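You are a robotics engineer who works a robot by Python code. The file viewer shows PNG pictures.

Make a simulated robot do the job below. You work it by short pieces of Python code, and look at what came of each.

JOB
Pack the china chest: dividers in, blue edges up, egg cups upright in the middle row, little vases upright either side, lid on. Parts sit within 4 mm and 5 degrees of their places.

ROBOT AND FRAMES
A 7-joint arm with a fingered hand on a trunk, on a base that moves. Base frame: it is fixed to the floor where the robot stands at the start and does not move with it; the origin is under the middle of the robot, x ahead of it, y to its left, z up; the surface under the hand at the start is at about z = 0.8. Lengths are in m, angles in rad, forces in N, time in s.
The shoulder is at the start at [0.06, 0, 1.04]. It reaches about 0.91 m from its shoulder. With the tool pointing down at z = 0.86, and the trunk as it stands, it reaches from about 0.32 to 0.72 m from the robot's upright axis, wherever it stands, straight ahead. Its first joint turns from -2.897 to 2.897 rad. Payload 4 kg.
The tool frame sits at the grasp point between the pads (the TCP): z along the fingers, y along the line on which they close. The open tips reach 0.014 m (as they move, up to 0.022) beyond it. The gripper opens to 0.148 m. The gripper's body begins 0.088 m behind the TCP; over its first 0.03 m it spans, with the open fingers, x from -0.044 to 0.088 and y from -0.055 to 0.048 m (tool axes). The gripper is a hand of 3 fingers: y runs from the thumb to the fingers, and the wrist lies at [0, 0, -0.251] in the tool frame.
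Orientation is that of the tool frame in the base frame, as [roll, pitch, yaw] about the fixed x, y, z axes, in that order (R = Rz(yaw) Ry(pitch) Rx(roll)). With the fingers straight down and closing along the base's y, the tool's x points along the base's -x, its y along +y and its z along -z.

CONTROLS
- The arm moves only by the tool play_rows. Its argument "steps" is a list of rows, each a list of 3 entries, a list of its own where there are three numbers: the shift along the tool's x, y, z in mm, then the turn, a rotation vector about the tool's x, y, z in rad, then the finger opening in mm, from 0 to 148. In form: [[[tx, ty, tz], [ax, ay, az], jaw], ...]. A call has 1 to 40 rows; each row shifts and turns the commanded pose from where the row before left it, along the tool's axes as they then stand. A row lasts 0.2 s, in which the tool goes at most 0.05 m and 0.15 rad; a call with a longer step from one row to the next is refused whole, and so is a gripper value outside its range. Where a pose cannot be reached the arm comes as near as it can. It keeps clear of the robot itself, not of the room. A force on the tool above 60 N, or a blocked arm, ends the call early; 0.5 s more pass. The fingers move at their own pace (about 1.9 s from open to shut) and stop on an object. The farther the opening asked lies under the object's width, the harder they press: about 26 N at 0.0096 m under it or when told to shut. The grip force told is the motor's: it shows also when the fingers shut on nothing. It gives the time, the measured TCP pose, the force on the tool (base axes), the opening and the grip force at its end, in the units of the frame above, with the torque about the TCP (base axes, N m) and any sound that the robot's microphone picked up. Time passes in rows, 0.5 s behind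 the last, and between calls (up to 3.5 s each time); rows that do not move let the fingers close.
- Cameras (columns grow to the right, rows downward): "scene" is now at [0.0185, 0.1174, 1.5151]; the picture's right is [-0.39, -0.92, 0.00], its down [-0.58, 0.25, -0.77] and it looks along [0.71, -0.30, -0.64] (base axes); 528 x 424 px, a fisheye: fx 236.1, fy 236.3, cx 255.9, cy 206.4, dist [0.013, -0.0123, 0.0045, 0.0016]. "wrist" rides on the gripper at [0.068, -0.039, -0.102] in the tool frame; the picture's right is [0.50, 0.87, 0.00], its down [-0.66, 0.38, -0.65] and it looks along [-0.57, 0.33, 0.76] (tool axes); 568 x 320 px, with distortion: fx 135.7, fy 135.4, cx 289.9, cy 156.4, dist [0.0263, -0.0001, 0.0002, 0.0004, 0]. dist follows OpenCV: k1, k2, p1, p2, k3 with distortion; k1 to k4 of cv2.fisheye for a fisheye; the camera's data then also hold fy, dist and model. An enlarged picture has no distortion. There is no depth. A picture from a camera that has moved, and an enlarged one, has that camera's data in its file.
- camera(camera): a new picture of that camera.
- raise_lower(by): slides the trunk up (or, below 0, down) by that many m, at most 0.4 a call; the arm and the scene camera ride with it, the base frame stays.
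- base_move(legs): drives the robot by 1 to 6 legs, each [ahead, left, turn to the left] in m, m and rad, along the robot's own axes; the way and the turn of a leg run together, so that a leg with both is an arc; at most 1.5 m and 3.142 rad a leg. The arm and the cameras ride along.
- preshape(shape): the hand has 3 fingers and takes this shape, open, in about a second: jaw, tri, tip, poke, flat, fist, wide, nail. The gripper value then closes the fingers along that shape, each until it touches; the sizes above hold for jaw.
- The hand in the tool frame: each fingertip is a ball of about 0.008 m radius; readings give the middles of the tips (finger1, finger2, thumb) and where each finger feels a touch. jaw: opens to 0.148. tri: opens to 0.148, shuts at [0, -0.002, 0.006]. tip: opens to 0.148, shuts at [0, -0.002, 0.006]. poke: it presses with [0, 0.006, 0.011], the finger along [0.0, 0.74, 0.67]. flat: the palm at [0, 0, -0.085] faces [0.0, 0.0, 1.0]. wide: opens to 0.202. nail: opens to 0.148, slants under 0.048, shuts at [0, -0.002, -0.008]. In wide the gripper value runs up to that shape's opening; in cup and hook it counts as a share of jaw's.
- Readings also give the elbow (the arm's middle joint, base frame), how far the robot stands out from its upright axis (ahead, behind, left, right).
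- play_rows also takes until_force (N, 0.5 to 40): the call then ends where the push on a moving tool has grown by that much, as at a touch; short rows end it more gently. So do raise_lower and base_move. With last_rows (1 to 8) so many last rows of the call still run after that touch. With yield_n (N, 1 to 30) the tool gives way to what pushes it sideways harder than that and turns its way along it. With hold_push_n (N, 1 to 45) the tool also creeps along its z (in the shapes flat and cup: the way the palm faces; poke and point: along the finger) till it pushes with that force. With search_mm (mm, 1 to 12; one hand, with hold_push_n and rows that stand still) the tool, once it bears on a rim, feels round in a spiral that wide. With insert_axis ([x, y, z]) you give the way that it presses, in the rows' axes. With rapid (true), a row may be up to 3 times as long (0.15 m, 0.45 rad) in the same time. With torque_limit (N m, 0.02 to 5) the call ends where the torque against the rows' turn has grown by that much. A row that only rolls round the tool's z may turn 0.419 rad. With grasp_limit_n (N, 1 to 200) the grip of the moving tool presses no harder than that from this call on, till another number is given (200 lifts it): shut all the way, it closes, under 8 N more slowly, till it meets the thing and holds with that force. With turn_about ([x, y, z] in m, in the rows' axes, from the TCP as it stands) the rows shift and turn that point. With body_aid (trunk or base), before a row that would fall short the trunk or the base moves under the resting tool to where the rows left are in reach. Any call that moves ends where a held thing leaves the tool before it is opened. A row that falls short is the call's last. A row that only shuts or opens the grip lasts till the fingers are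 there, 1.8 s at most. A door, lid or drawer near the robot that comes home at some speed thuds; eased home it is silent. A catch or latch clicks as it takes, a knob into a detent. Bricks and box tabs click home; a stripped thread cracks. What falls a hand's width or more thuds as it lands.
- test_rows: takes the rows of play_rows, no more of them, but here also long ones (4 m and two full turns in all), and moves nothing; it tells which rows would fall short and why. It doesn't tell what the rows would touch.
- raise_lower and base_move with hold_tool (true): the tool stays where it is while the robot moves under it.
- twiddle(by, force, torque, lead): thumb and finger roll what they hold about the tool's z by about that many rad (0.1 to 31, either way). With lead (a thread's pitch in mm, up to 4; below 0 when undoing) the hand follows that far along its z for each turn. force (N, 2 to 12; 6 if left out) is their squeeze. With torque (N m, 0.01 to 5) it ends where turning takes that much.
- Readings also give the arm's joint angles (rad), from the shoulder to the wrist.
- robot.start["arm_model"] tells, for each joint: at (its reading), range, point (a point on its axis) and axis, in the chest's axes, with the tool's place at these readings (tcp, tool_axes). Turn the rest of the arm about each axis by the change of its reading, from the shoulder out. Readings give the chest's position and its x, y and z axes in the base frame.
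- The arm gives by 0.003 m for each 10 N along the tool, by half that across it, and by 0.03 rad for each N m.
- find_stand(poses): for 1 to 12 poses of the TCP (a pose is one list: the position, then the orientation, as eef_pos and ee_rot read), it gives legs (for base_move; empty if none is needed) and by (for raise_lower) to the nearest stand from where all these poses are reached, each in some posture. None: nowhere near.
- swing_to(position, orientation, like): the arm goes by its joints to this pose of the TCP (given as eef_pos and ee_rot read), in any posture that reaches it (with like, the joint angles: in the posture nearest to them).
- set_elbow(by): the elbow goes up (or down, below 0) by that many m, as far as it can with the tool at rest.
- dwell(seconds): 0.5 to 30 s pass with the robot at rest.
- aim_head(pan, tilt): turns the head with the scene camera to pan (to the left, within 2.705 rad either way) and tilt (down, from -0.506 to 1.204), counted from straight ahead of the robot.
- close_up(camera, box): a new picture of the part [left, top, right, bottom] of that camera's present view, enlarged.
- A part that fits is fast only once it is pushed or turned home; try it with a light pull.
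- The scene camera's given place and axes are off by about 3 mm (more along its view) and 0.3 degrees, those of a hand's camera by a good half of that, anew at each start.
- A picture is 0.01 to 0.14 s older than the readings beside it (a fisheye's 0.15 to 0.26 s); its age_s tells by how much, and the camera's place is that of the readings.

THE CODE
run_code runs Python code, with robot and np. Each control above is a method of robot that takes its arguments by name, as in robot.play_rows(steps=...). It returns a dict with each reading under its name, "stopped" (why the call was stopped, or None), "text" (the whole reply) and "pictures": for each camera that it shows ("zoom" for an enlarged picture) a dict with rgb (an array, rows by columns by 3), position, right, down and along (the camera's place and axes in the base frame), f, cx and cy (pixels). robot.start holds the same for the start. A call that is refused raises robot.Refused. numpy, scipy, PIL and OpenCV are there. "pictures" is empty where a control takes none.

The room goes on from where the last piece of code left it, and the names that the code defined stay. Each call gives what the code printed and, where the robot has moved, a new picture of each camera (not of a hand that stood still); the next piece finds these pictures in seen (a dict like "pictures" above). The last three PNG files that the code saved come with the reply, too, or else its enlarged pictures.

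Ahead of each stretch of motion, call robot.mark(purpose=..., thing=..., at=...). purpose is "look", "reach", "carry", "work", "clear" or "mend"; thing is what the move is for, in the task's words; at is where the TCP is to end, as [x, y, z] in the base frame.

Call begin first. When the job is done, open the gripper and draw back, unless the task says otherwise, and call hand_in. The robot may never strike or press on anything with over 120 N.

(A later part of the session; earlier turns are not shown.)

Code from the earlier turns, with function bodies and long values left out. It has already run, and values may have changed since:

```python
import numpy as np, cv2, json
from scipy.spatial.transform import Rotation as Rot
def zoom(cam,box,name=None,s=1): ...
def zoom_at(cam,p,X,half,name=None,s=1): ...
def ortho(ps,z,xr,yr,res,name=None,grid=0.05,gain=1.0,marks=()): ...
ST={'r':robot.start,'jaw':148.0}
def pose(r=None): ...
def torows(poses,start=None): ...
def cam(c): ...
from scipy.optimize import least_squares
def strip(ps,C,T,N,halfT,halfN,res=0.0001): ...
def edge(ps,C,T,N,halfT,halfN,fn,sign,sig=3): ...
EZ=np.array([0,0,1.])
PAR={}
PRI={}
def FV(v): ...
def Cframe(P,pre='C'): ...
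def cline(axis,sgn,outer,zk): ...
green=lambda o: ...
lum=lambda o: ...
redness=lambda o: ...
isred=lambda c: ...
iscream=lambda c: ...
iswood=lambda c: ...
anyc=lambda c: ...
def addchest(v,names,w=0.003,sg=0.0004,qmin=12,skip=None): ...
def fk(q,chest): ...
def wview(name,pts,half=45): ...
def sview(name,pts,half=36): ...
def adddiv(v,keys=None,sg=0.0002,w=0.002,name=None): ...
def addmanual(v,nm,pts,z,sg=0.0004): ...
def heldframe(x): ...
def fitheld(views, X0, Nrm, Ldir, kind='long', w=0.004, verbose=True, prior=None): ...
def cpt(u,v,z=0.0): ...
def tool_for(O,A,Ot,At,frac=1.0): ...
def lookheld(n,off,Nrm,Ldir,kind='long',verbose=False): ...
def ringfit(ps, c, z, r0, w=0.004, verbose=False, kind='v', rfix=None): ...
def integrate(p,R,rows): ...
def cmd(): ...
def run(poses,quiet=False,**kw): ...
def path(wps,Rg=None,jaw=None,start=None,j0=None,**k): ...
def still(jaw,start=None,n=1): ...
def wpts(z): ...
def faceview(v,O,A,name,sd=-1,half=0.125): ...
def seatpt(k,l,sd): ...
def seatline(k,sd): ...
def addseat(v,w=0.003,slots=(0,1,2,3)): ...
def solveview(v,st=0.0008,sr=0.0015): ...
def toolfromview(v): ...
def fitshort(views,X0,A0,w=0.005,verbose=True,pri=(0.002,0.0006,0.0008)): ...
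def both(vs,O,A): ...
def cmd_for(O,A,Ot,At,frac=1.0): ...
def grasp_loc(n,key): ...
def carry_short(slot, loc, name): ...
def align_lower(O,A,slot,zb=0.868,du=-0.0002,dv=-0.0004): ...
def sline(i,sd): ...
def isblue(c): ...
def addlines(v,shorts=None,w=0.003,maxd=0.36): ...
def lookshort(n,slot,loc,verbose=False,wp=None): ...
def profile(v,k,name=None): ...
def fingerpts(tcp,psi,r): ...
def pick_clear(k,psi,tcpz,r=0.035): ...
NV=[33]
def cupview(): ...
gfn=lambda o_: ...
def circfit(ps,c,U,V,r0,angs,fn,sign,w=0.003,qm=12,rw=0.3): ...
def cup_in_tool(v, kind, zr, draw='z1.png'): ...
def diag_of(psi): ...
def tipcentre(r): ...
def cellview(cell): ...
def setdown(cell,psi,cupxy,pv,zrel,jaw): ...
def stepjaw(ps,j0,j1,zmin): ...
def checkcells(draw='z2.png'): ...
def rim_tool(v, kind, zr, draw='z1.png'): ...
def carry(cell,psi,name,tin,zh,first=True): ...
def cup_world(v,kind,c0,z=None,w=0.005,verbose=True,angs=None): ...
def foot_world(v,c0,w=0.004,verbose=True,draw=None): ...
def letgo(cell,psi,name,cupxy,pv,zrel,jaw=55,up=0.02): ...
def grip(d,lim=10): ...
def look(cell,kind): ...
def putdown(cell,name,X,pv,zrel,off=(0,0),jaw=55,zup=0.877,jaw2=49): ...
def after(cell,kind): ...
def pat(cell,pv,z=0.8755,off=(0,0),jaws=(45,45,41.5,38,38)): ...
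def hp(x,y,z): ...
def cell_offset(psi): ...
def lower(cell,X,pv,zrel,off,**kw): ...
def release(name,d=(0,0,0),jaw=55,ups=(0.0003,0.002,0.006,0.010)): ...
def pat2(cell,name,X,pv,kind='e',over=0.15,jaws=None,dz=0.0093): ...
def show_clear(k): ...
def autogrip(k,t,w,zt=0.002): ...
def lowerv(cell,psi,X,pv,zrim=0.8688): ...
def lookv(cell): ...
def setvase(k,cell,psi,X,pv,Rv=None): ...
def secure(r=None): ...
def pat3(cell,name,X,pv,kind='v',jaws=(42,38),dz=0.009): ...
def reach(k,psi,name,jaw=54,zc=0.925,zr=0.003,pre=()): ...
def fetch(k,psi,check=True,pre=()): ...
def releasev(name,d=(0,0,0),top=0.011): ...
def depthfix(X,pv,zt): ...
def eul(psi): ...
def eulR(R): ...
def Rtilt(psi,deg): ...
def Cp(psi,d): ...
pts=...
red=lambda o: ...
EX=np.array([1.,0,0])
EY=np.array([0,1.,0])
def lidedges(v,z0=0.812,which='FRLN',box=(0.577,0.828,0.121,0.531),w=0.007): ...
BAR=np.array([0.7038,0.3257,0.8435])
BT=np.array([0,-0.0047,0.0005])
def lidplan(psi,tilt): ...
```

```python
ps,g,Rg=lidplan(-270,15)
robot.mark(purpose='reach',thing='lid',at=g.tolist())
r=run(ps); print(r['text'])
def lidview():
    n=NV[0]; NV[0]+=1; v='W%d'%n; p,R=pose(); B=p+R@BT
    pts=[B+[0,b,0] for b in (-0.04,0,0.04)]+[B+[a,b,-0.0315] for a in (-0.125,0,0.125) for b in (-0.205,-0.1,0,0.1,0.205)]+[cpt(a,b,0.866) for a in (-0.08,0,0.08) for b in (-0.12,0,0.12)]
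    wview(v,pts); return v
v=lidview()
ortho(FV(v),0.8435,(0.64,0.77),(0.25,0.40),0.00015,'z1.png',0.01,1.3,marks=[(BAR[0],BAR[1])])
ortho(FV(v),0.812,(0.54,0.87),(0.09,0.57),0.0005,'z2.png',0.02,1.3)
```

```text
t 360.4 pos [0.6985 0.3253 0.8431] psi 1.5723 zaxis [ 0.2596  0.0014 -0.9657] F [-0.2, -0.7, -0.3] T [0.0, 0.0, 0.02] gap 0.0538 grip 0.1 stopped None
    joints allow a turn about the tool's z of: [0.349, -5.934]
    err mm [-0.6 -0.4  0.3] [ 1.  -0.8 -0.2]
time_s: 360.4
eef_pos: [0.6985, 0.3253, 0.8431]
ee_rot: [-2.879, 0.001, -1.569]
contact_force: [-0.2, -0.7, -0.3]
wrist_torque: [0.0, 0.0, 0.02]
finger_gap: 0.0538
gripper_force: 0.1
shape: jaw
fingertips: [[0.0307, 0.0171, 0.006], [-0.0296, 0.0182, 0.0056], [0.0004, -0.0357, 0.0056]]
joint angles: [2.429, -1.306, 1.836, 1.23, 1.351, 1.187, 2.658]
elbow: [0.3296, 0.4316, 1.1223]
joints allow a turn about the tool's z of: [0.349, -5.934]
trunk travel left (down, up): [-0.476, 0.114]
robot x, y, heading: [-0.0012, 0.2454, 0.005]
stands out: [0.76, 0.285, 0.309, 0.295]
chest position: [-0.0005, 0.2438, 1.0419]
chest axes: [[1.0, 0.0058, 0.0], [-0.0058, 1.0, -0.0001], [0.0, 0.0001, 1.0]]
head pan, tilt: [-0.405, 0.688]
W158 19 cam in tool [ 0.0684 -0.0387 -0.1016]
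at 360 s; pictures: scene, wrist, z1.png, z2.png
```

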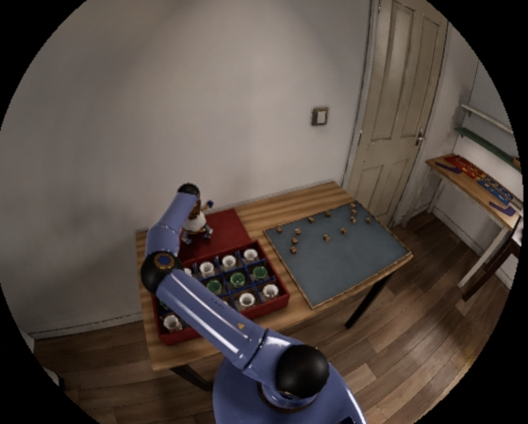

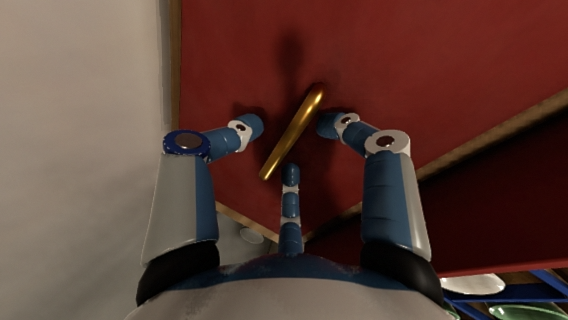

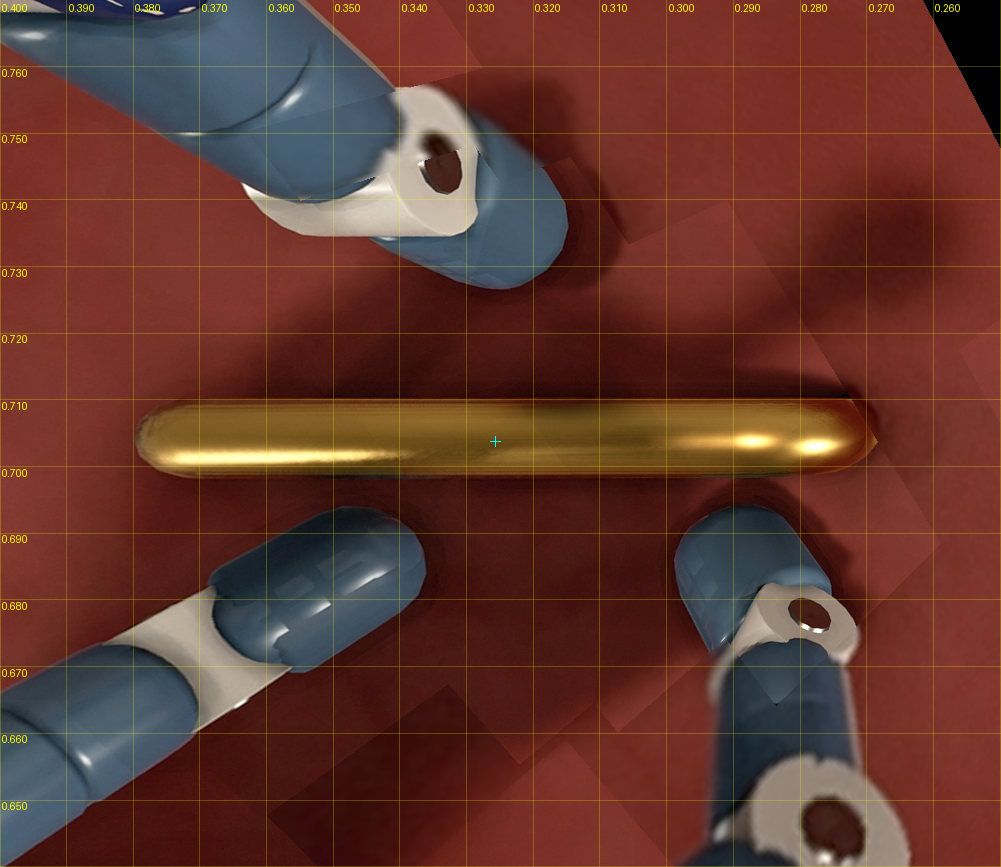

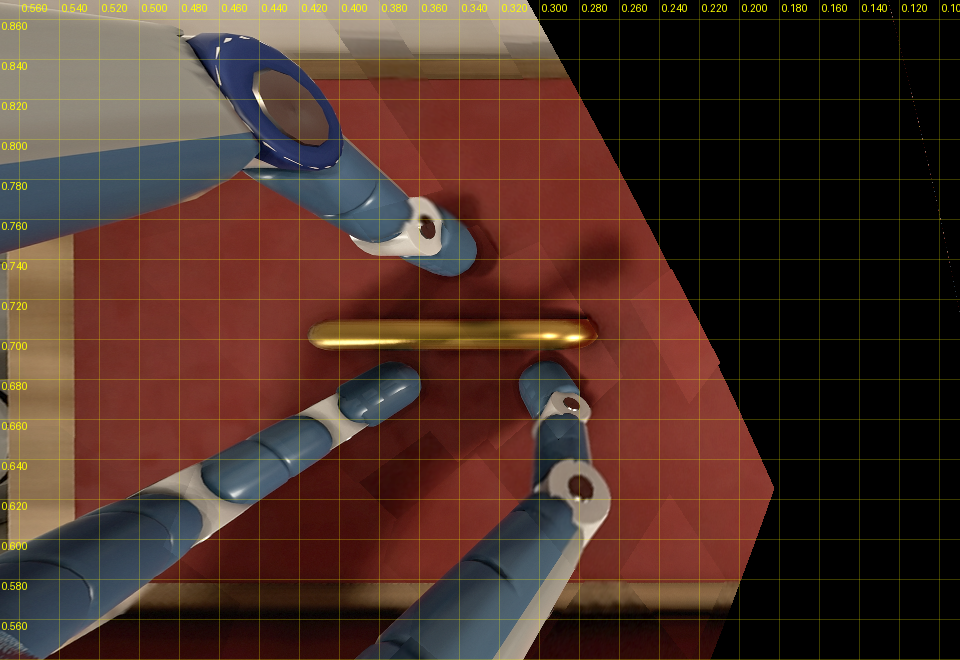

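```python
p,R=cmd(); q=p+np.array([0.0007,0.0003,-0.0003])
r=run([(q,R,35),(q,R,0),(q,R,0)],grasp_limit_n=30); print(r['text'])
v=lidview()
ortho(FV(v),0.8435,(0.64,0.77),(0.25,0.40),0.00015,'z1.png',0.01,1.3,marks=[(BAR[0],BAR[1])])
z=zoom('wrist',[215,60,365,200],'z2.png',2)
```

```text
t 363.7 pos [0.7004 0.3248 0.8431] psi 1.5721 zaxis [ 0.2576  0.0024 -0.9662] F [1.4, 0.0, -0.6] T [-0.01, 0.04, 0.01] gap 0.0092 grip 26.5 stopped None
    mean force: [-0.1, -0.23, 0.11] | touch: [-, -, [0.0001, -0.0107, -0.0012]] | joints allow a turn about the tool's z of: [0.349, -5.934]
    err mm [ 0.7 -1.1  0.6] [ 1.8  1.3 -0.2]
time_s: 363.7
eef_pos: [0.7004, 0.3248, 0.8431]
ee_rot: [-2.881, 0.002, -1.569]
contact_force: [1.4, 0.0, -0.6]
mean force: [-0.1, -0.23, 0.11]
wrist_torque: [-0.01, 0.04, 0.01]
finger_gap: 0.0092
gripper_force: 26.5
shape: jaw
fingertips: [[0.0048, 0.0022, 0.0054], [-0.0054, 0.0023, 0.0037], [-0.0001, -0.0132, 0.0033]]
touch: [-, -, [0.0001, -0.0107, -0.0012]]
joint angles: [2.433, -1.306, 1.834, 1.223, 1.351, 1.19, 2.662]
elbow: [0.3288, 0.4322, 1.122]
joints allow a turn about the tool's z of: [0.349, -5.934]
trunk travel left (down, up): [-0.476, 0.114]
robot x, y, heading: [-0.0012, 0.2454, 0.005]
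stands out: [0.75, 0.285, 0.309, 0.295]
chest position: [-0.0001, 0.2439, 1.0419]
chest axes: [[1.0, 0.0058, -0.0005], [-0.0058, 1.0, -0.0002], [0.0005, 0.0002, 1.0]]
head pan, tilt: [-0.405, 0.688]
W159 19 cam in tool [ 0.0674 -0.0396 -0.1017]
at 364 s; pictures: scene, wrist, z1.png, z2.png
```

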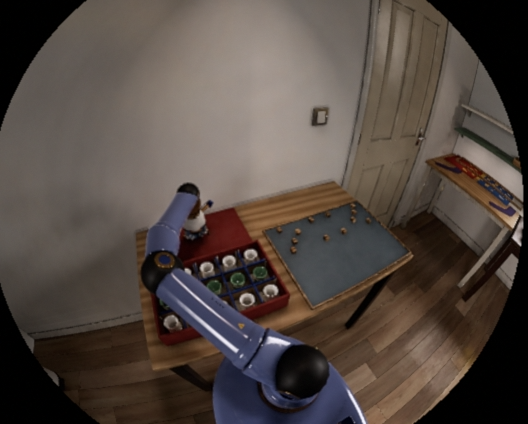

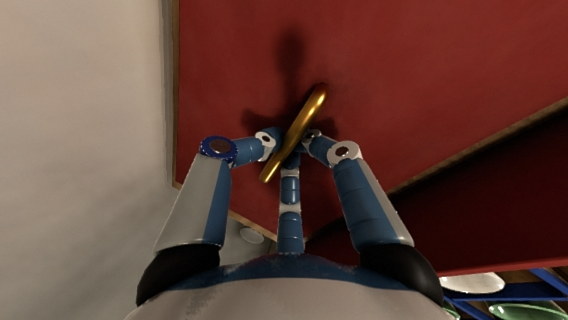

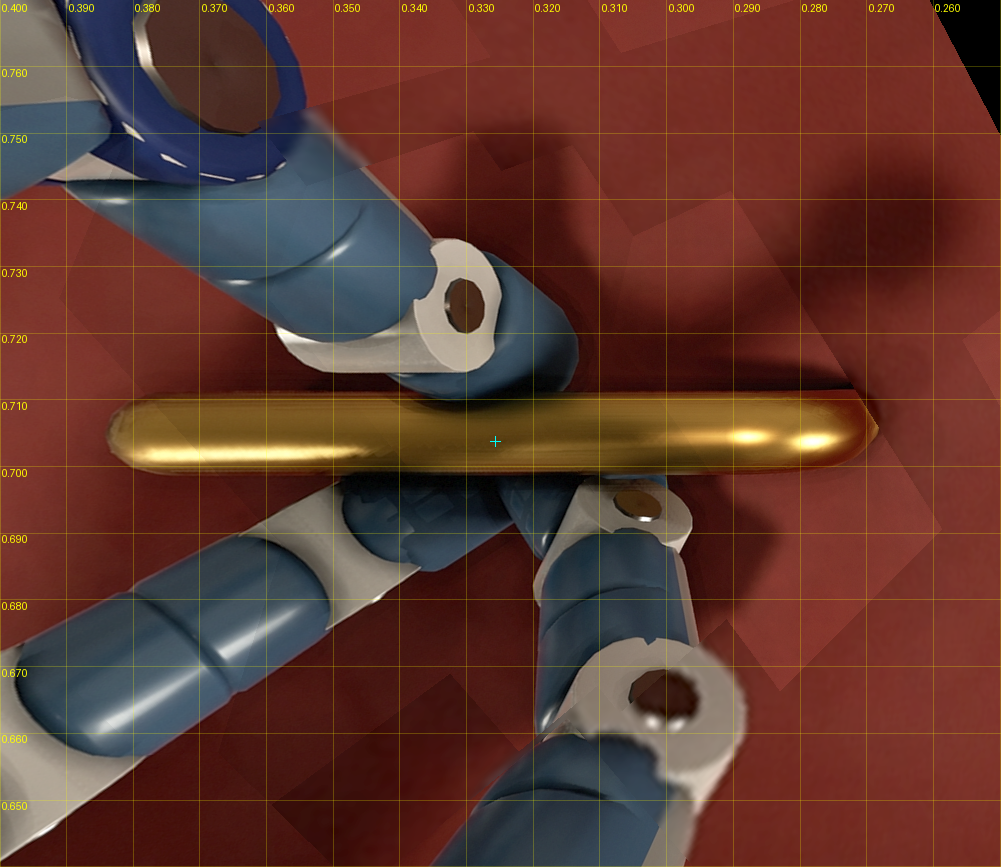

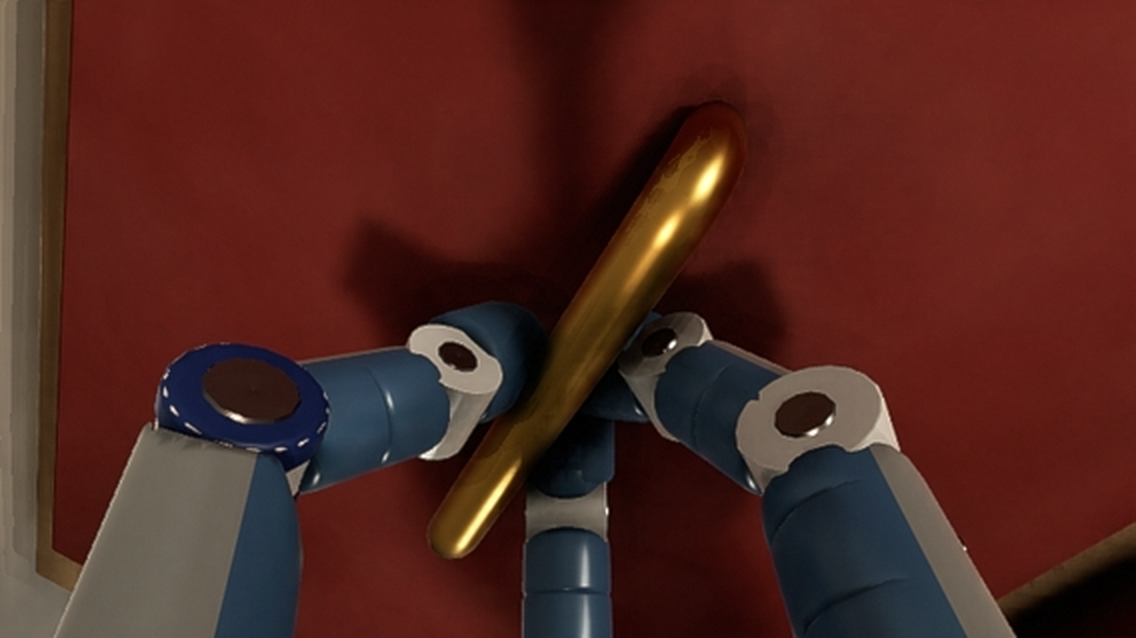

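```python
def sv(name,zl=0.81,xc=0.704):
    pts=[np.array([xc+a,y,zl]) for a in (-0.125,-0.06,0,0.06,0.125) for y in np.arange(0.11,0.56,0.06)]+[cpt(a,b,0.866) for a in (-0.12,-0.08,0,0.08) for b in (-0.2,-0.16,-0.08,0,0.08,0.16,0.2)]
    sview(name,pts,half=24); addlines(name,w=0.002)
    for a in 'xyz': PRI[name+'_t'+a]=(0,0.0006); PRI[name+'_r'+a]=(0,0.0005)
    solveview(name)
sv('SL3')
ortho(FV('SL3'),0.812,(0.56,0.87),(0.09,0.57),0.0004,'z1.png',0.02,1.3)
v=lidview()
ortho(FV(v),0.812,(0.54,0.87),(0.09,0.57),0.0005,'z2.png',0.02,1.3)
for vv in ('W158','W159',v,'SL3'): lidedges(vv,w=0.012)
z=zoom_at('scene',cam('scene'),np.array([0.704,0.326,0.85]),22,'z3.png',2)
```

```text
SL3 n 27 bad 0 corr [ 0.1  0.2  0.1 -0.  -0.1 -0.1]
W160 19 cam in tool [ 0.0674 -0.0396 -0.1017]
W158 F cam [0.709 0.26  0.947] [830.7 831.2 831.5]
W158 L cam [0.709 0.26  0.947] [532.9 532.8 533.  533.2 533.3]
W158 N cam [0.709 0.26  0.947] [578.9 579.7 578.8 578.6 578.8]
W159 F cam [0.712 0.26  0.947] [835.3 835.6 835.8 835.  834.8 835.8 834.5]
W159 L cam [0.712 0.26  0.947] [539.4 539.5 539.6 539.8]
W159 N cam [0.712 0.26  0.947] [575.7 576.5 576.7 576.1]
W160 F cam [0.712 0.26  0.947] [835.3 835.7 835.8 835.  834.8 835.8 834.5]
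W160 L cam [0.712 0.26  0.947] [539.4 539.5 539.6 539.8]
W160 N cam [0.712 0.26  0.947] [575.7 576.5 576.7 576.1]
SL3 F cam [0.016 0.356 1.519] [835.9 835.6 835.2 834.9 834.5]
SL3 R cam [0.016 0.356 1.519] [117.9 118.2 118.3 118.7 118.9 119.3 119.5 119.9 120.1]
SL3 N cam [0.016 0.356 1.519] [568.9 582.  570.  582.1]
at 364 s; pictures: z1.png, z2.png, z3.png
```

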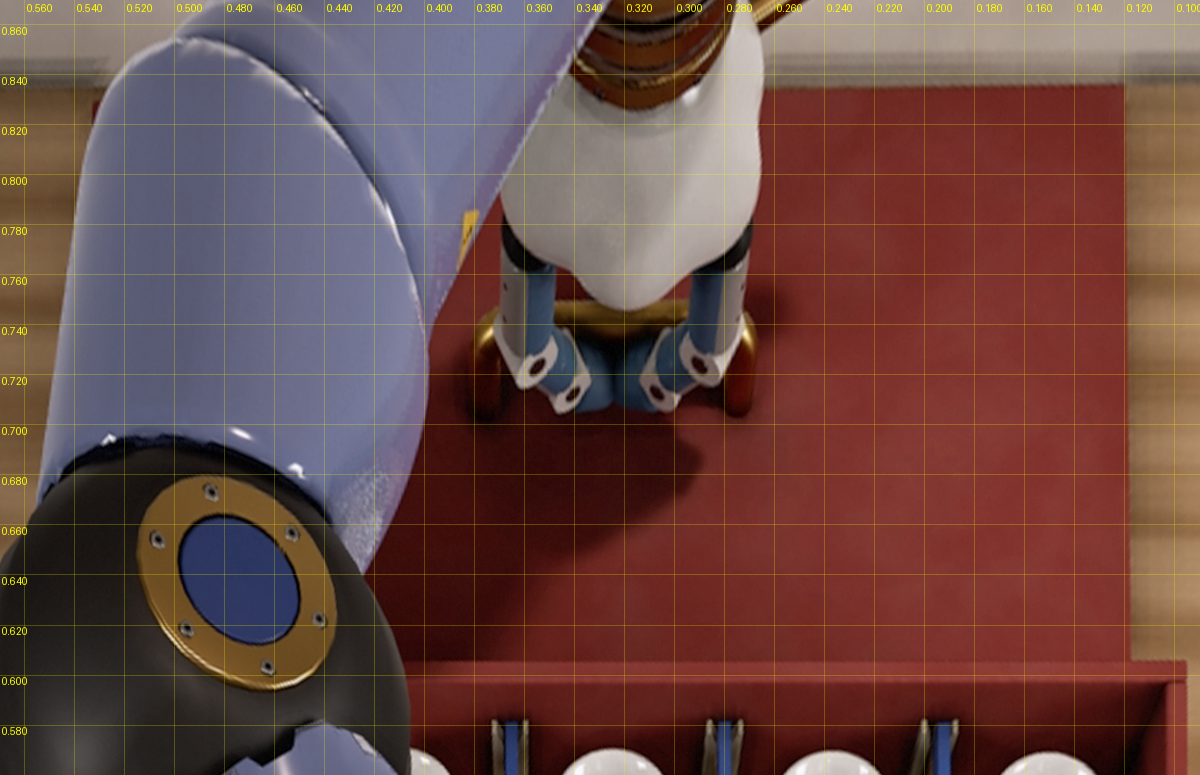

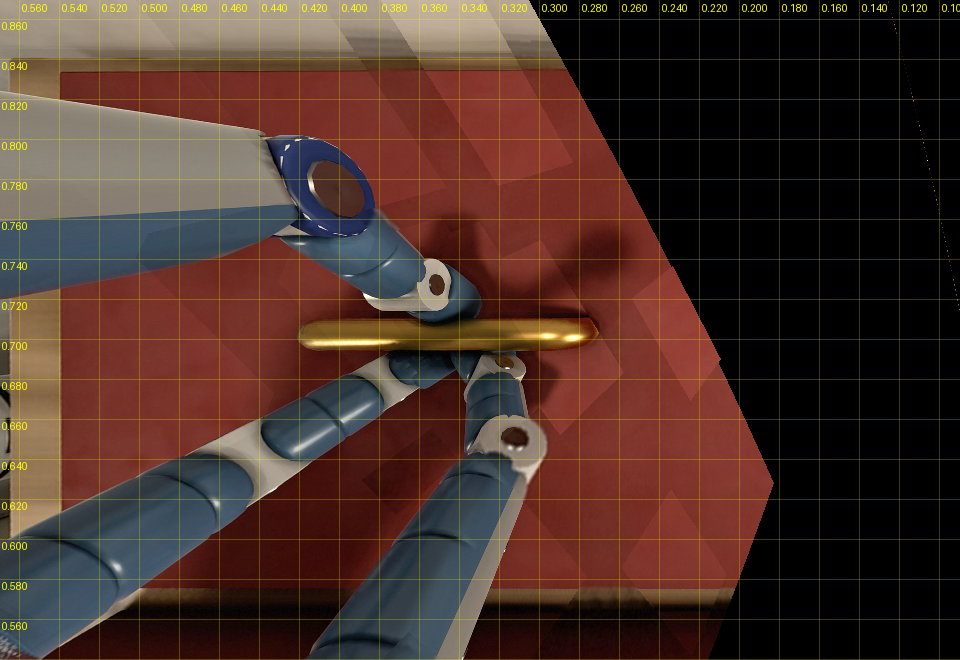

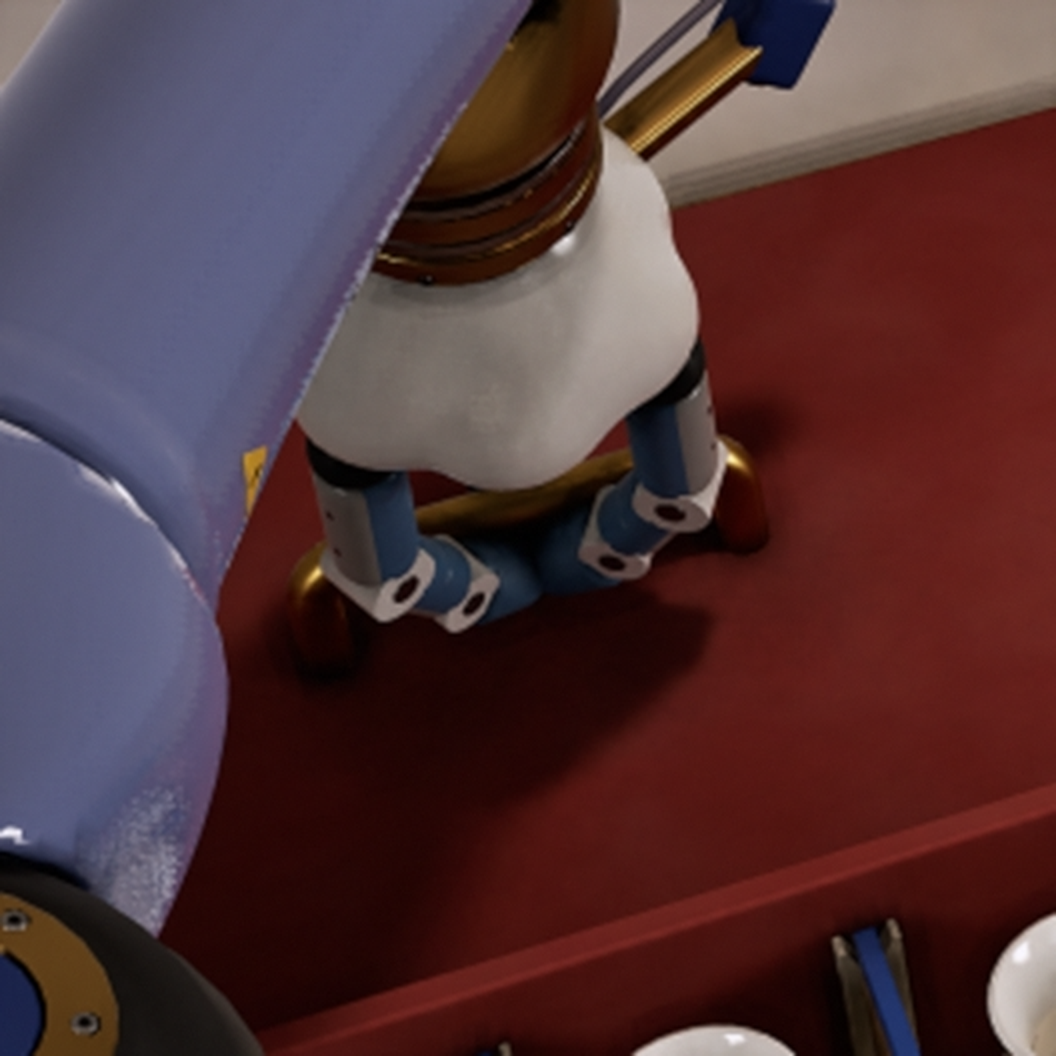

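```python
p,R=cmd(); robot.mark(purpose='carry',thing='lid',at=[0.4195,0.3255,0.912])
ps=path([p+EZ*0.10],R,0,v0=0.006,v1=0.005,acc=0.006,vmax=0.025)
r=run(ps+still(0,(ps[-1][0],R),2)); print(r['text'])
sv('SL4',0.916)
v=lidview()
ortho(FV('SL4'),0.916,(0.54,0.87),(0.09,0.57),0.0004,'z1.png',0.02,1.3)
ortho(FV(v),0.916,(0.54,0.87),(0.09,0.57),0.0005,'z2.png',0.02,1.3)
```

```text
t 366.9 pos [0.7003 0.3262 0.9432] psi 1.5721 zaxis [ 0.2576  0.0024 -0.9662] F [0.4, -0.3, -3.3] T [-0.02, 0.0, 0.01] gap 0.0092 grip 26.2 stopped None
    mean force: [0.06, -0.08, -4.5] | touch: [-, -, [0.0001, -0.0102, -0.001]] | joints allow a turn about the tool's z of: [0.175, -5.934]
    err mm [0.5 0.4 0.6] [ 1.6  1.1 -0.1]
time_s: 366.9
eef_pos: [0.7003, 0.3262, 0.9432]
ee_rot: [-2.881, 0.002, -1.569]
contact_force: [0.4, -0.3, -3.3]
mean force: [0.06, -0.08, -4.5]
wrist_torque: [-0.02, 0.0, 0.01]
finger_gap: 0.0092
gripper_force: 26.2
shape: jaw
fingertips: [[0.0043, 0.0023, 0.0049], [-0.0053, 0.0015, 0.0044], [0.0001, -0.0119, 0.0039]]
touch: [-, -, [0.0001, -0.0102, -0.001]]
joint angles: [2.45, -1.182, 1.747, 1.115, 1.248, 1.353, 2.742]
elbow: [0.3264, 0.4178, 1.1628]
joints allow a turn about the tool's z of: [0.175, -5.934]
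trunk travel left (down, up): [-0.476, 0.114]
robot x, y, heading: [-0.0012, 0.2454, 0.005]
stands out: [0.75, 0.285, 0.309, 0.295]
chest position: [-0.0001, 0.2439, 1.0419]
chest axes: [[1.0, 0.0058, -0.0005], [-0.0058, 1.0, -0.0002], [0.0005, 0.0002, 1.0]]
head pan, tilt: [-0.405, 0.688]
SL4 n 23 bad 0 corr [ 0.2  0.2  0.5  0.   0.  -0.1]
W161 22 cam in tool [ 0.0671 -0.0392 -0.1022]
at 367 s; pictures: scene, wrist, z1.png, z2.png
```

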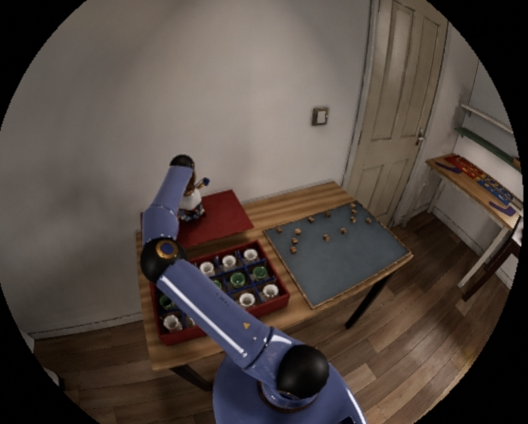

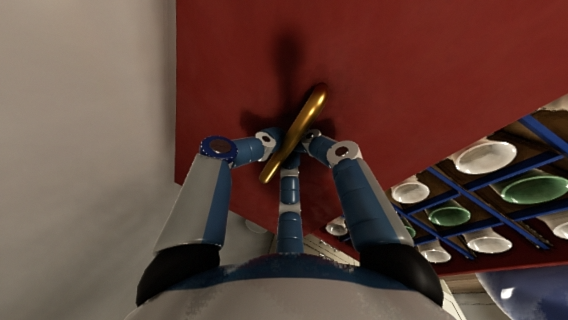

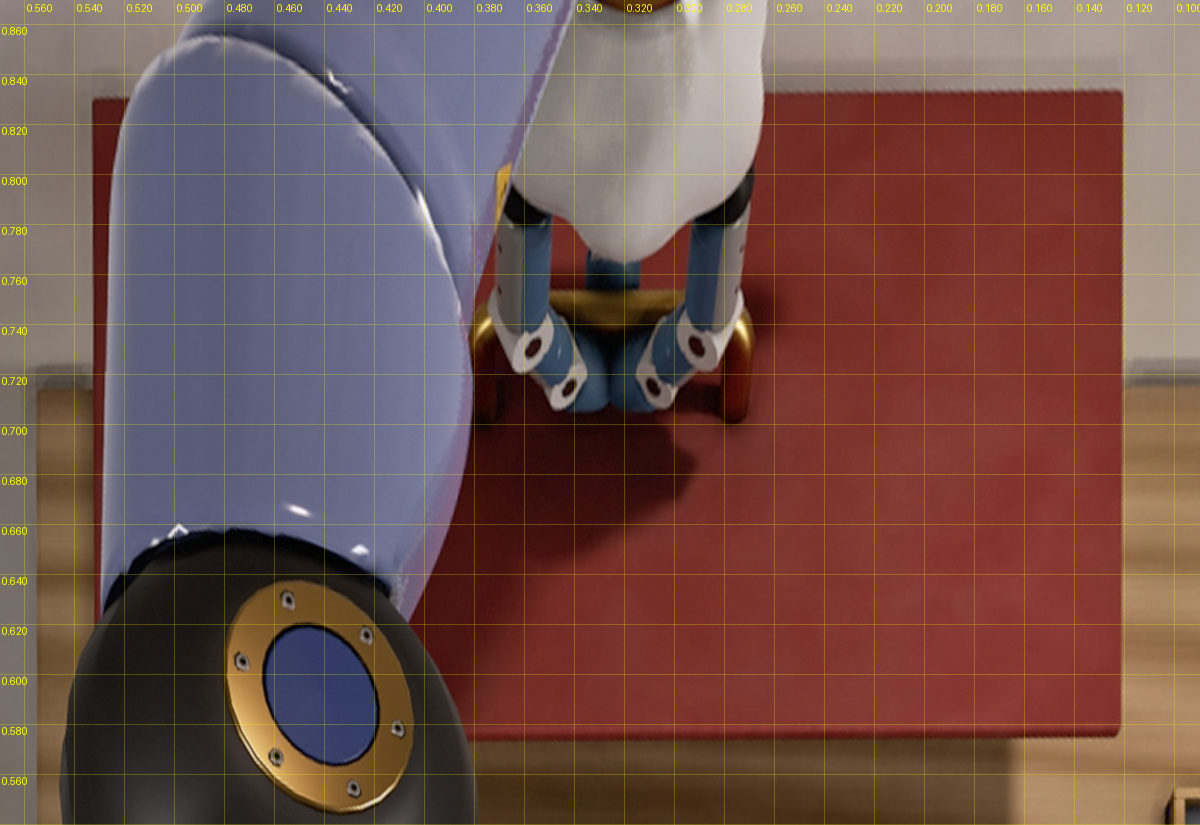

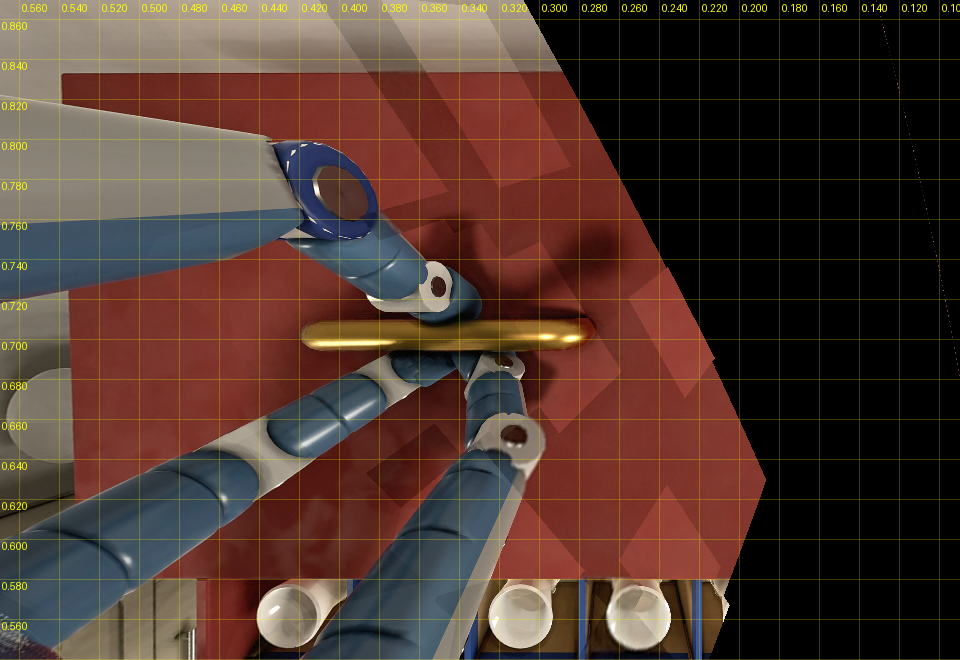

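```python
LA,LB=0.1257,0.2056
def lidframe(x): return np.array(x[:3]),Rot.from_rotvec(x[3:6]).as_matrix()
def lidline(x,k,cam_o,th):
    O,Rl=lidframe(x); N={'F':Rl[:,0],'N':-Rl[:,0],'L':Rl[:,1],'R':-Rl[:,1]}[k]; T=Rl[:,1] if k in 'FN' else Rl[:,0]
    A=O+N*(LA if k in 'FN' else LB); out=(cam_o-A)@N>0
    if out: A=A-Rl[:,2]*th
    # rounded edges: the outline lies a little inside the sharp corner
    return A-N*0.0002+Rl[:,2]*(0.0003 if out else -0.0003),T,N,out
def lidfit(views,x0,th=0.0075,ws=(0.008,0.004,0.002),fitth=False,prior=None,skip=()):
    x=np.array(x0,float)
    for w in ws:
        obs=[]
        for v in views:
            ps=FV(v); o=np.asarray(ps[0]['position'])
            for k in 'FNLR':
                if (v[0],k) in skip: continue
                A,T,N,out=lidline(x,k,o,th); h=(LB if k in 'FN' else LA)-0.012
                for s in np.linspace(-h,h,15 if k in 'FN' else 10):
                    C=A+T*s
                    try:
                        e,q=edge(ps,C,T,N,0.005,w,red,-1,sig=4)
                        if e is None or q<22: continue
                        ns,oo=strip(ps,C+N*e,T,N,0.005,0.004)
                        if ns is None: continue
                    except Exception: continue
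                    a,b=red(oo[:6]).mean(),red(oo[-6:]).mean()
                    if a>105 and a-b>45:
                        d=C+N*e-o; obs.append((v,k,o,d/np.linalg.norm(d),0.0004 if v[0]=='S' else 0.0003+0.002*np.linalg.norm(d)))
        def res(y,det=False):
            t_=y[6] if fitth else th; out=[]
            for v,k,o,d,sg in obs:
                A,T,N,_=lidline(y,k,o,t_); n=np.cross(d,T); n/=np.linalg.norm(n); n*=np.sign(n@N); out.append((A-o)@n/(1 if det else sg))
            if det: return np.array(out)
            pr=[(y[i]-x0[i])/s_ for i,s_ in enumerate(prior or (0.02,0.02,0.02,0.1,0.1,0.1))]
            return np.r_[out,pr]
        s=least_squares(res,np.r_[x,th] if fitth else x,loss='cauchy',x_scale=1e-3); x=s.x[:6]
        if fitth: th=s.x[6]
    e=res(s.x,True); J=s.jac; sd=np.sqrt(np.diag(np.linalg.pinv(J.T@J)))
    for v in views:
        print(' ',v,{k:(sum(1 for o_ in obs if o_[0]==v and o_[1]==k),round(float(np.median([e_ for e_,o_ in zip(e,obs) if o_[0]==v and o_[1]==k]))*1000,1)) for k in 'FNLR' if any(o_[0]==v and o_[1]==k for o_ in obs)})
    print('lid',np.round(x[:3],4),'rot mrad',np.round(x[3:]*1000,1),'sd',np.round(sd*1000,1),'th',round(th*1000,1)); return x
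x_tab=lidfit(['S0','SL2','W158','W156','W148'],[0.704,0.3257,0.812,0,0,0.002],skip=(('S','N'),))
x_air=lidfit(['SL4','W161'],[0.705,0.326,0.916,0,0,0.005],fitth=True)
p,R=pose(); print('lid centre - TCP',np.round((x_air[:3]-p)*1000,1))
```

```text
S0 {'F': (15, -0.2), 'L': (9, -0.1), 'R': (10, -0.2)}
  SL2 {'F': (14, 0.2), 'R': (9, 0.1)}
  W158 {'N': (8, 0.2)}
  W156 {'N': (4, -0.3), 'L': (1, -0.8)}
  W148 {'N': (2, 0.3), 'L': (9, 0.1), 'R': (3, 0.2)}
lid [0.7039 0.3257 0.8116] rot mrad [3.1 1.  3.8] sd [0.3 0.1 0.2 1.1 2.3 1.1] th 7.5
  SL4 {'F': (5, 0.3), 'N': (9, 0.0), 'L': (5, -0.0), 'R': (10, -0.0)}
  W161 {'F': (9, -0.3), 'N': (5, -0.0), 'L': (4, -0.1)}
lid [0.7068 0.3271 0.917 ] rot mrad [ 1.3 -3.2 -0.4] sd [0.8 0.3 0.2 2.4 5.8 2.  1.6] th 8.5
lid centre - TCP [  6.5   0.9 -26.2]
at 367 s; pictures: none, as the robot has not moved
```

```python
LT=np.r_[cpt(0,0)[:2],0.8865]; print(LT,PAR['Cyaw'])
p,R=cmd(); d=LT+EZ*0.0125-x_air[:3]; q=p+d
ps=path([[q[0],q[1],p[2]],q],R,0,rad=0.016,v0=0.006,v1=0.003,acc=0.007,vmax=0.035)
tt=robot.test_rows(steps=torows(ps,cmd()))['text']; print(len(ps),tt); assert tt.startswith('every')
r=run(ps+still(0,(q,R),2)); print(r['text'])
sv('SL5',0.899,0.424)
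v=lidview()
ortho(FV('SL5'),0.899,(0.24,0.58),(0.09,0.57),0.0004,'z1.png',0.02,1.3)
ortho(FV(v),0.899,(0.26,0.59),(0.09,0.57),0.0005,'z2.png',0.02,1.3)
```

```text
[0.42397495 0.32545466 0.8865    ] 0.001844244342906547
15 every row is in reach
fingertips at the last pose, as now bent (base frame): [[0.416, 0.321, 0.92], [0.416, 0.33, 0.921], [0.429, 0.325, 0.924]]
t 370.4 pos [0.416  0.3234 0.926 ] psi 1.5721 zaxis [ 0.2576  0.0024 -0.9662] F [0.5, 0.0, -4.6] T [0.0, 0.0, 0.0] gap 0.008 grip 26.0 stopped None
    mean force: [0.07, 0.04, -3.89] | touch: [-, -, [0.0001, -0.0094, -0.0022]] | joints allow a turn about the tool's z of: [0.698, -6.283]
    err mm [-1.  -0.7  1.4] [ 1.6  1.1 -0.1]
time_s: 370.4
eef_pos: [0.416, 0.3234, 0.926]
ee_rot: [-2.881, 0.002, -1.569]
contact_force: [0.5, 0.0, -4.6]
mean force: [0.07, 0.04, -3.89]
wrist_torque: [0.0, 0.0, 0.0]
finger_gap: 0.008
gripper_force: 26.0
shape: jaw
fingertips: [[0.0035, 0.002, 0.0045], [-0.0053, 0.0015, 0.0044], [-0.0002, -0.011, 0.0038]]
touch: [-, -, [0.0001, -0.0094, -0.0022]]
joint angles: [1.588, -0.963, 1.375, 2.327, 1.192, 1.108, 2.321]
elbow: [0.098, 0.5181, 1.2404]
joints allow a turn about the tool's z of: [0.698, -6.283]
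trunk travel left (down, up): [-0.476, 0.114]
robot x, y, heading: [-0.0012, 0.2454, 0.005]
stands out: [0.465, 0.285, 0.354, 0.295]
chest position: [-0.0007, 0.2436, 1.041]
chest axes: [[1.0, 0.0058, -0.0002], [-0.0058, 1.0, -0.0002], [0.0002, 0.0002, 1.0]]
head pan, tilt: [-0.405, 0.688]
SL5 n 0 bad 0 corr [0. 0. 0. 0. 0. 0.]
W162 22 cam in tool [ 0.0673 -0.0389 -0.1026]
at 370 s; pictures: scene, wrist, z1.png, z2.png
```

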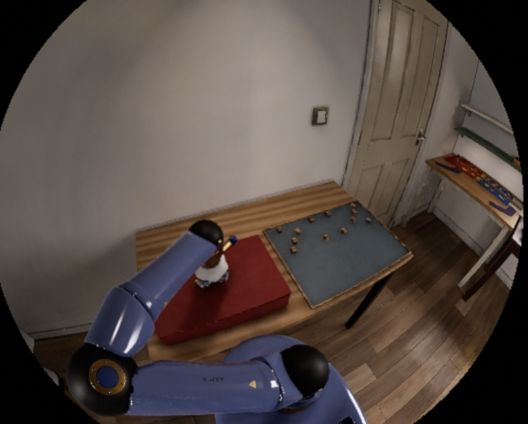

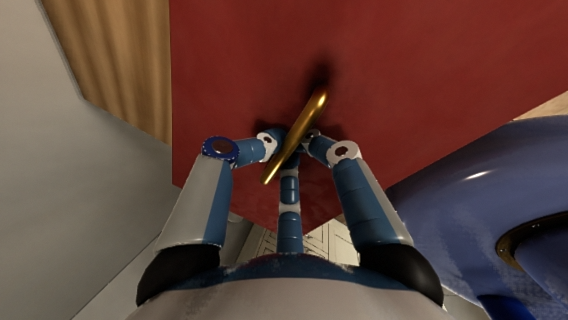

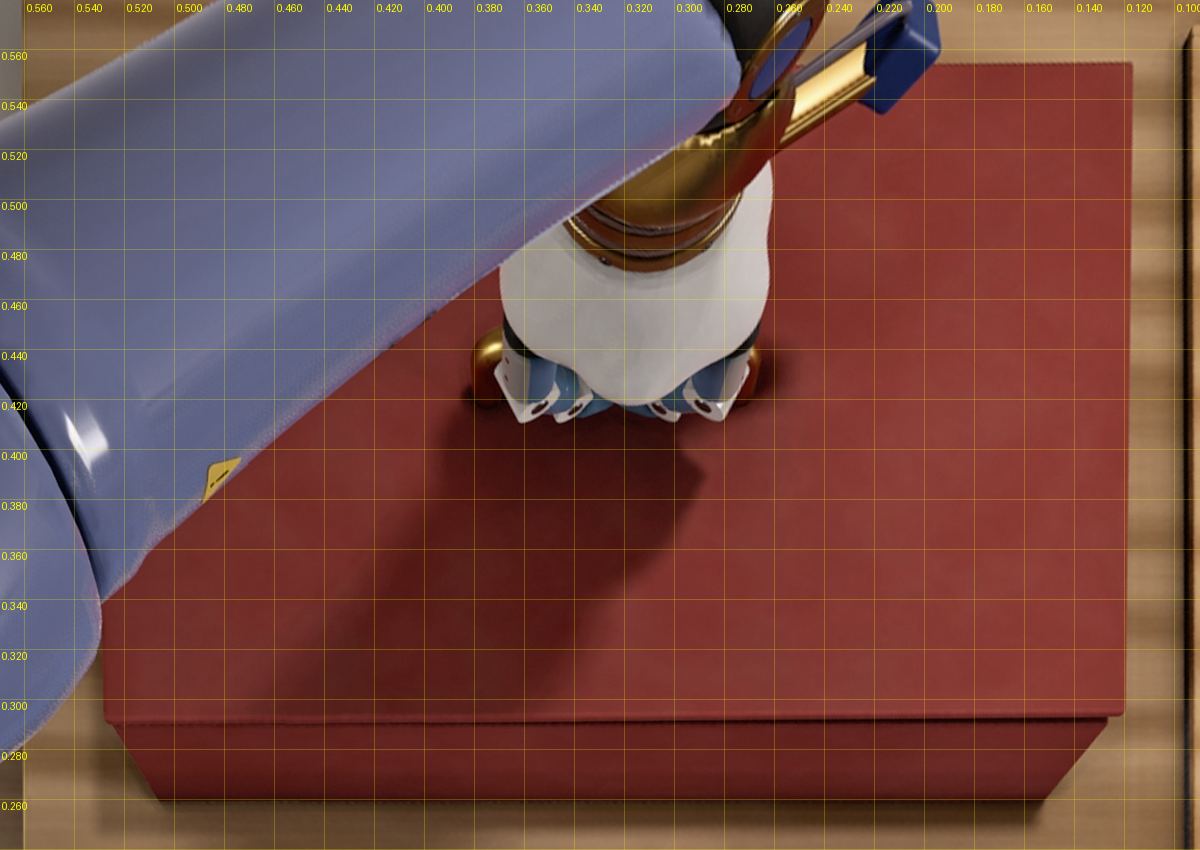

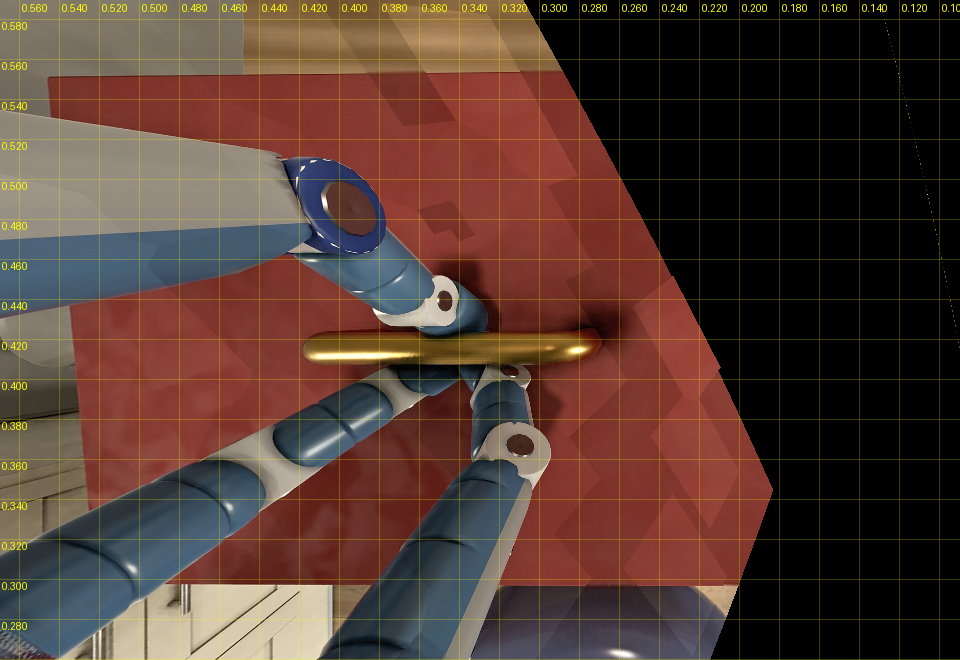

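```python
def regscene(name,ref='SL2'):
    # register on the chest's outline against the table: near wall's foot and its two upright corners
    O,U,V=Cframe(PAR); O=np.r_[O[:2],0]
    def meas(v):
        ps=FV(v); out={}
        A=O-U*0.1256+EZ*0.8; out['foot']=[edge(ps,A+V*s,V,-U,0.008,0.004,red,-1,sig=4)[0] for s in (-0.18,-0.1,0,0.1,0.18)]
        for nm,sg in (('left',1),('right',-1)):
            A=O-U*0.1256+V*sg*0.2055; out[nm]=[edge(ps,A+EZ*z_,EZ,V*sg,0.008,0.004,red,-1,sig=4)[0] for z_ in (0.825,0.845,0.862)]
        return {k:[None if a is None else round(a*1000,2) for a in b] for k,b in out.items()}
    print(ref,meas(ref)); print(name,meas(name))
for a,b in zip(('tx','ty','tz','rx','ry','rz'),(0.1,0.25,0.3,0,-0.05,-0.15)): PAR['SL5_'+a]=b/1000
regscene('SL5')
x1=lidfit(['SL5','W162'],[0.4235,0.324,0.900,0,-0.04,0.008],ws=(0.009,0.005,0.002),skip=(('S','N'),))
p,R=pose(); print('lid centre - TCP',np.round((x1[:3]-p)*1000,1),'off',np.round((x1[:3]-LT)*1000,1))
```

```text
SL2 {'foot': [-0.17, -0.17, -0.44, -0.36, 1.48], 'left': [1.98, -0.28, 3.42], 'right': [-0.75, -0.79, -0.81]}
SL5 {'foot': [-0.03, -0.16, -0.27, -0.25, -0.65], 'left': [-0.74, -0.71, -0.76], 'right': [-0.53, -0.57, -0.62]}
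  SL5 {'F': (3, 0.1), 'L': (2, 0.7), 'R': (10, 0.0)}
  W162 {'F': (9, -0.1), 'N': (6, -0.2), 'L': (5, 0.2)}
lid [0.4207 0.3254 0.902 ] rot mrad [ -5.3 -42.4   4.2] sd [0.7 0.3 0.3 2.3 5.4 2. ] th 7.5
lid centre - TCP [  4.7   2.  -24. ] off [-3.3 -0.1 15.5]
at 370 s; pictures: none, as the robot has not moved
```

```python
def lidto(x,z,n=5,gain=1.0,**kw):
    p,R=cmd(); pm,_=pose(); O,Rl=lidframe(x); dR=Rot.from_matrix(Rot.from_euler('z',PAR['Cyaw']).as_matrix()@Rl.T).as_rotvec()*gain
    Oc=O+(p-pm)*0; d=np.r_[LT[:2],z]-O; ps=[]
    for t in np.linspace(0,1,n+1)[1:]:
        s=t*t*(3-2*t); s2=min(1,1.35*s); Q=Rot.from_rotvec(dR*s2).as_matrix()
        ps.append((Oc+d*np.array([s2,s2,s])+Q@(p-Oc),Q@R,0))
    print('shift',np.round(d*1000,1),'turn',np.round(dR*1000,1))
    return run(ps+still(0,ps[-1][:2],2),**kw)
def lidlook(x0):
    n=NV[0]; NV[0]+=1; s='S%d'%n
    sview(s,[np.array([0.424+a,y,0.885]) for a in (-0.15,-0.06,0.03,0.125) for y in np.arange(0.11,0.56,0.06)],half=24)
    for a,b in zip(('tx','ty','tz','rx','ry','rz'),(0.1,0.25,0.3,0,-0.05,-0.15)): PAR[s+'_'+a]=b/1000
    regscene(s); v=lidview()
    x=lidfit([s,v],x0,ws=(0.006,0.004,0.002),skip=(('S','N'),))
    print('off',np.round((x[:3]-LT)*1000,1),'centre - TCP',np.round((x[:3]-pose()[0])*1000,1))
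    ortho(FV(s),x[2],(0.24,0.58),(0.09,0.57),0.0004,'z1.png',0,1.5)
    return s,v,x
r=lidto(x1,0.894)
s,v,x2=lidlook([0.424,0.3255,0.894,0,0,0.002])
```

```text
shift [ 3.3  0.1 -8. ] turn [ 5.3 42.4 -2.4]
t 371.9 pos [0.421  0.3237 0.9168] psi 1.5701 zaxis [ 0.2188  0.0019 -0.9758] F [-0.5, -1.2, -4.8] T [0.02, 0.02, 0.0] gap 0.0079 grip 25.8 stopped None
    mean force: [-0.5, 0.12, -3.64] | touch: [-, -, [-0.0007, -0.0099, -0.0019]] | joints allow a turn about the tool's z of: [0.698, -6.283]
    err mm [-0.3 -0.4  0.1] [-3.7 -1.3  0.3]
SL2 {'foot': [-0.17, -0.17, -0.44, -0.36, 1.48], 'left': [1.98, -0.28, 3.42], 'right': [-0.75, -0.79, -0.81]}
S163 {'foot': [-0.09, -0.24, -0.4, -0.66, -0.82], 'left': [-0.76, -0.74, -0.78], 'right': [-0.64, -0.69, -0.72]}
W164 22 cam in tool [ 0.0658 -0.0385 -0.1018]
  S163 {'F': (3, 0.1), 'L': (2, 0.1), 'R': (10, 0.0)}
  W164 {'F': (9, -0.2), 'N': (6, 0.1), 'L': (2, -0.0)}
lid [0.427  0.3248 0.8915] rot mrad [ 0.5  3.1 -0.7] sd [0.8 0.2 0.3 2.2 6.1 1.7] th 7.5
off [ 3.  -0.6  5. ] centre - TCP [  6.    1.1 -25.3]
at 372 s; pictures: scene, wrist, z1.png
```

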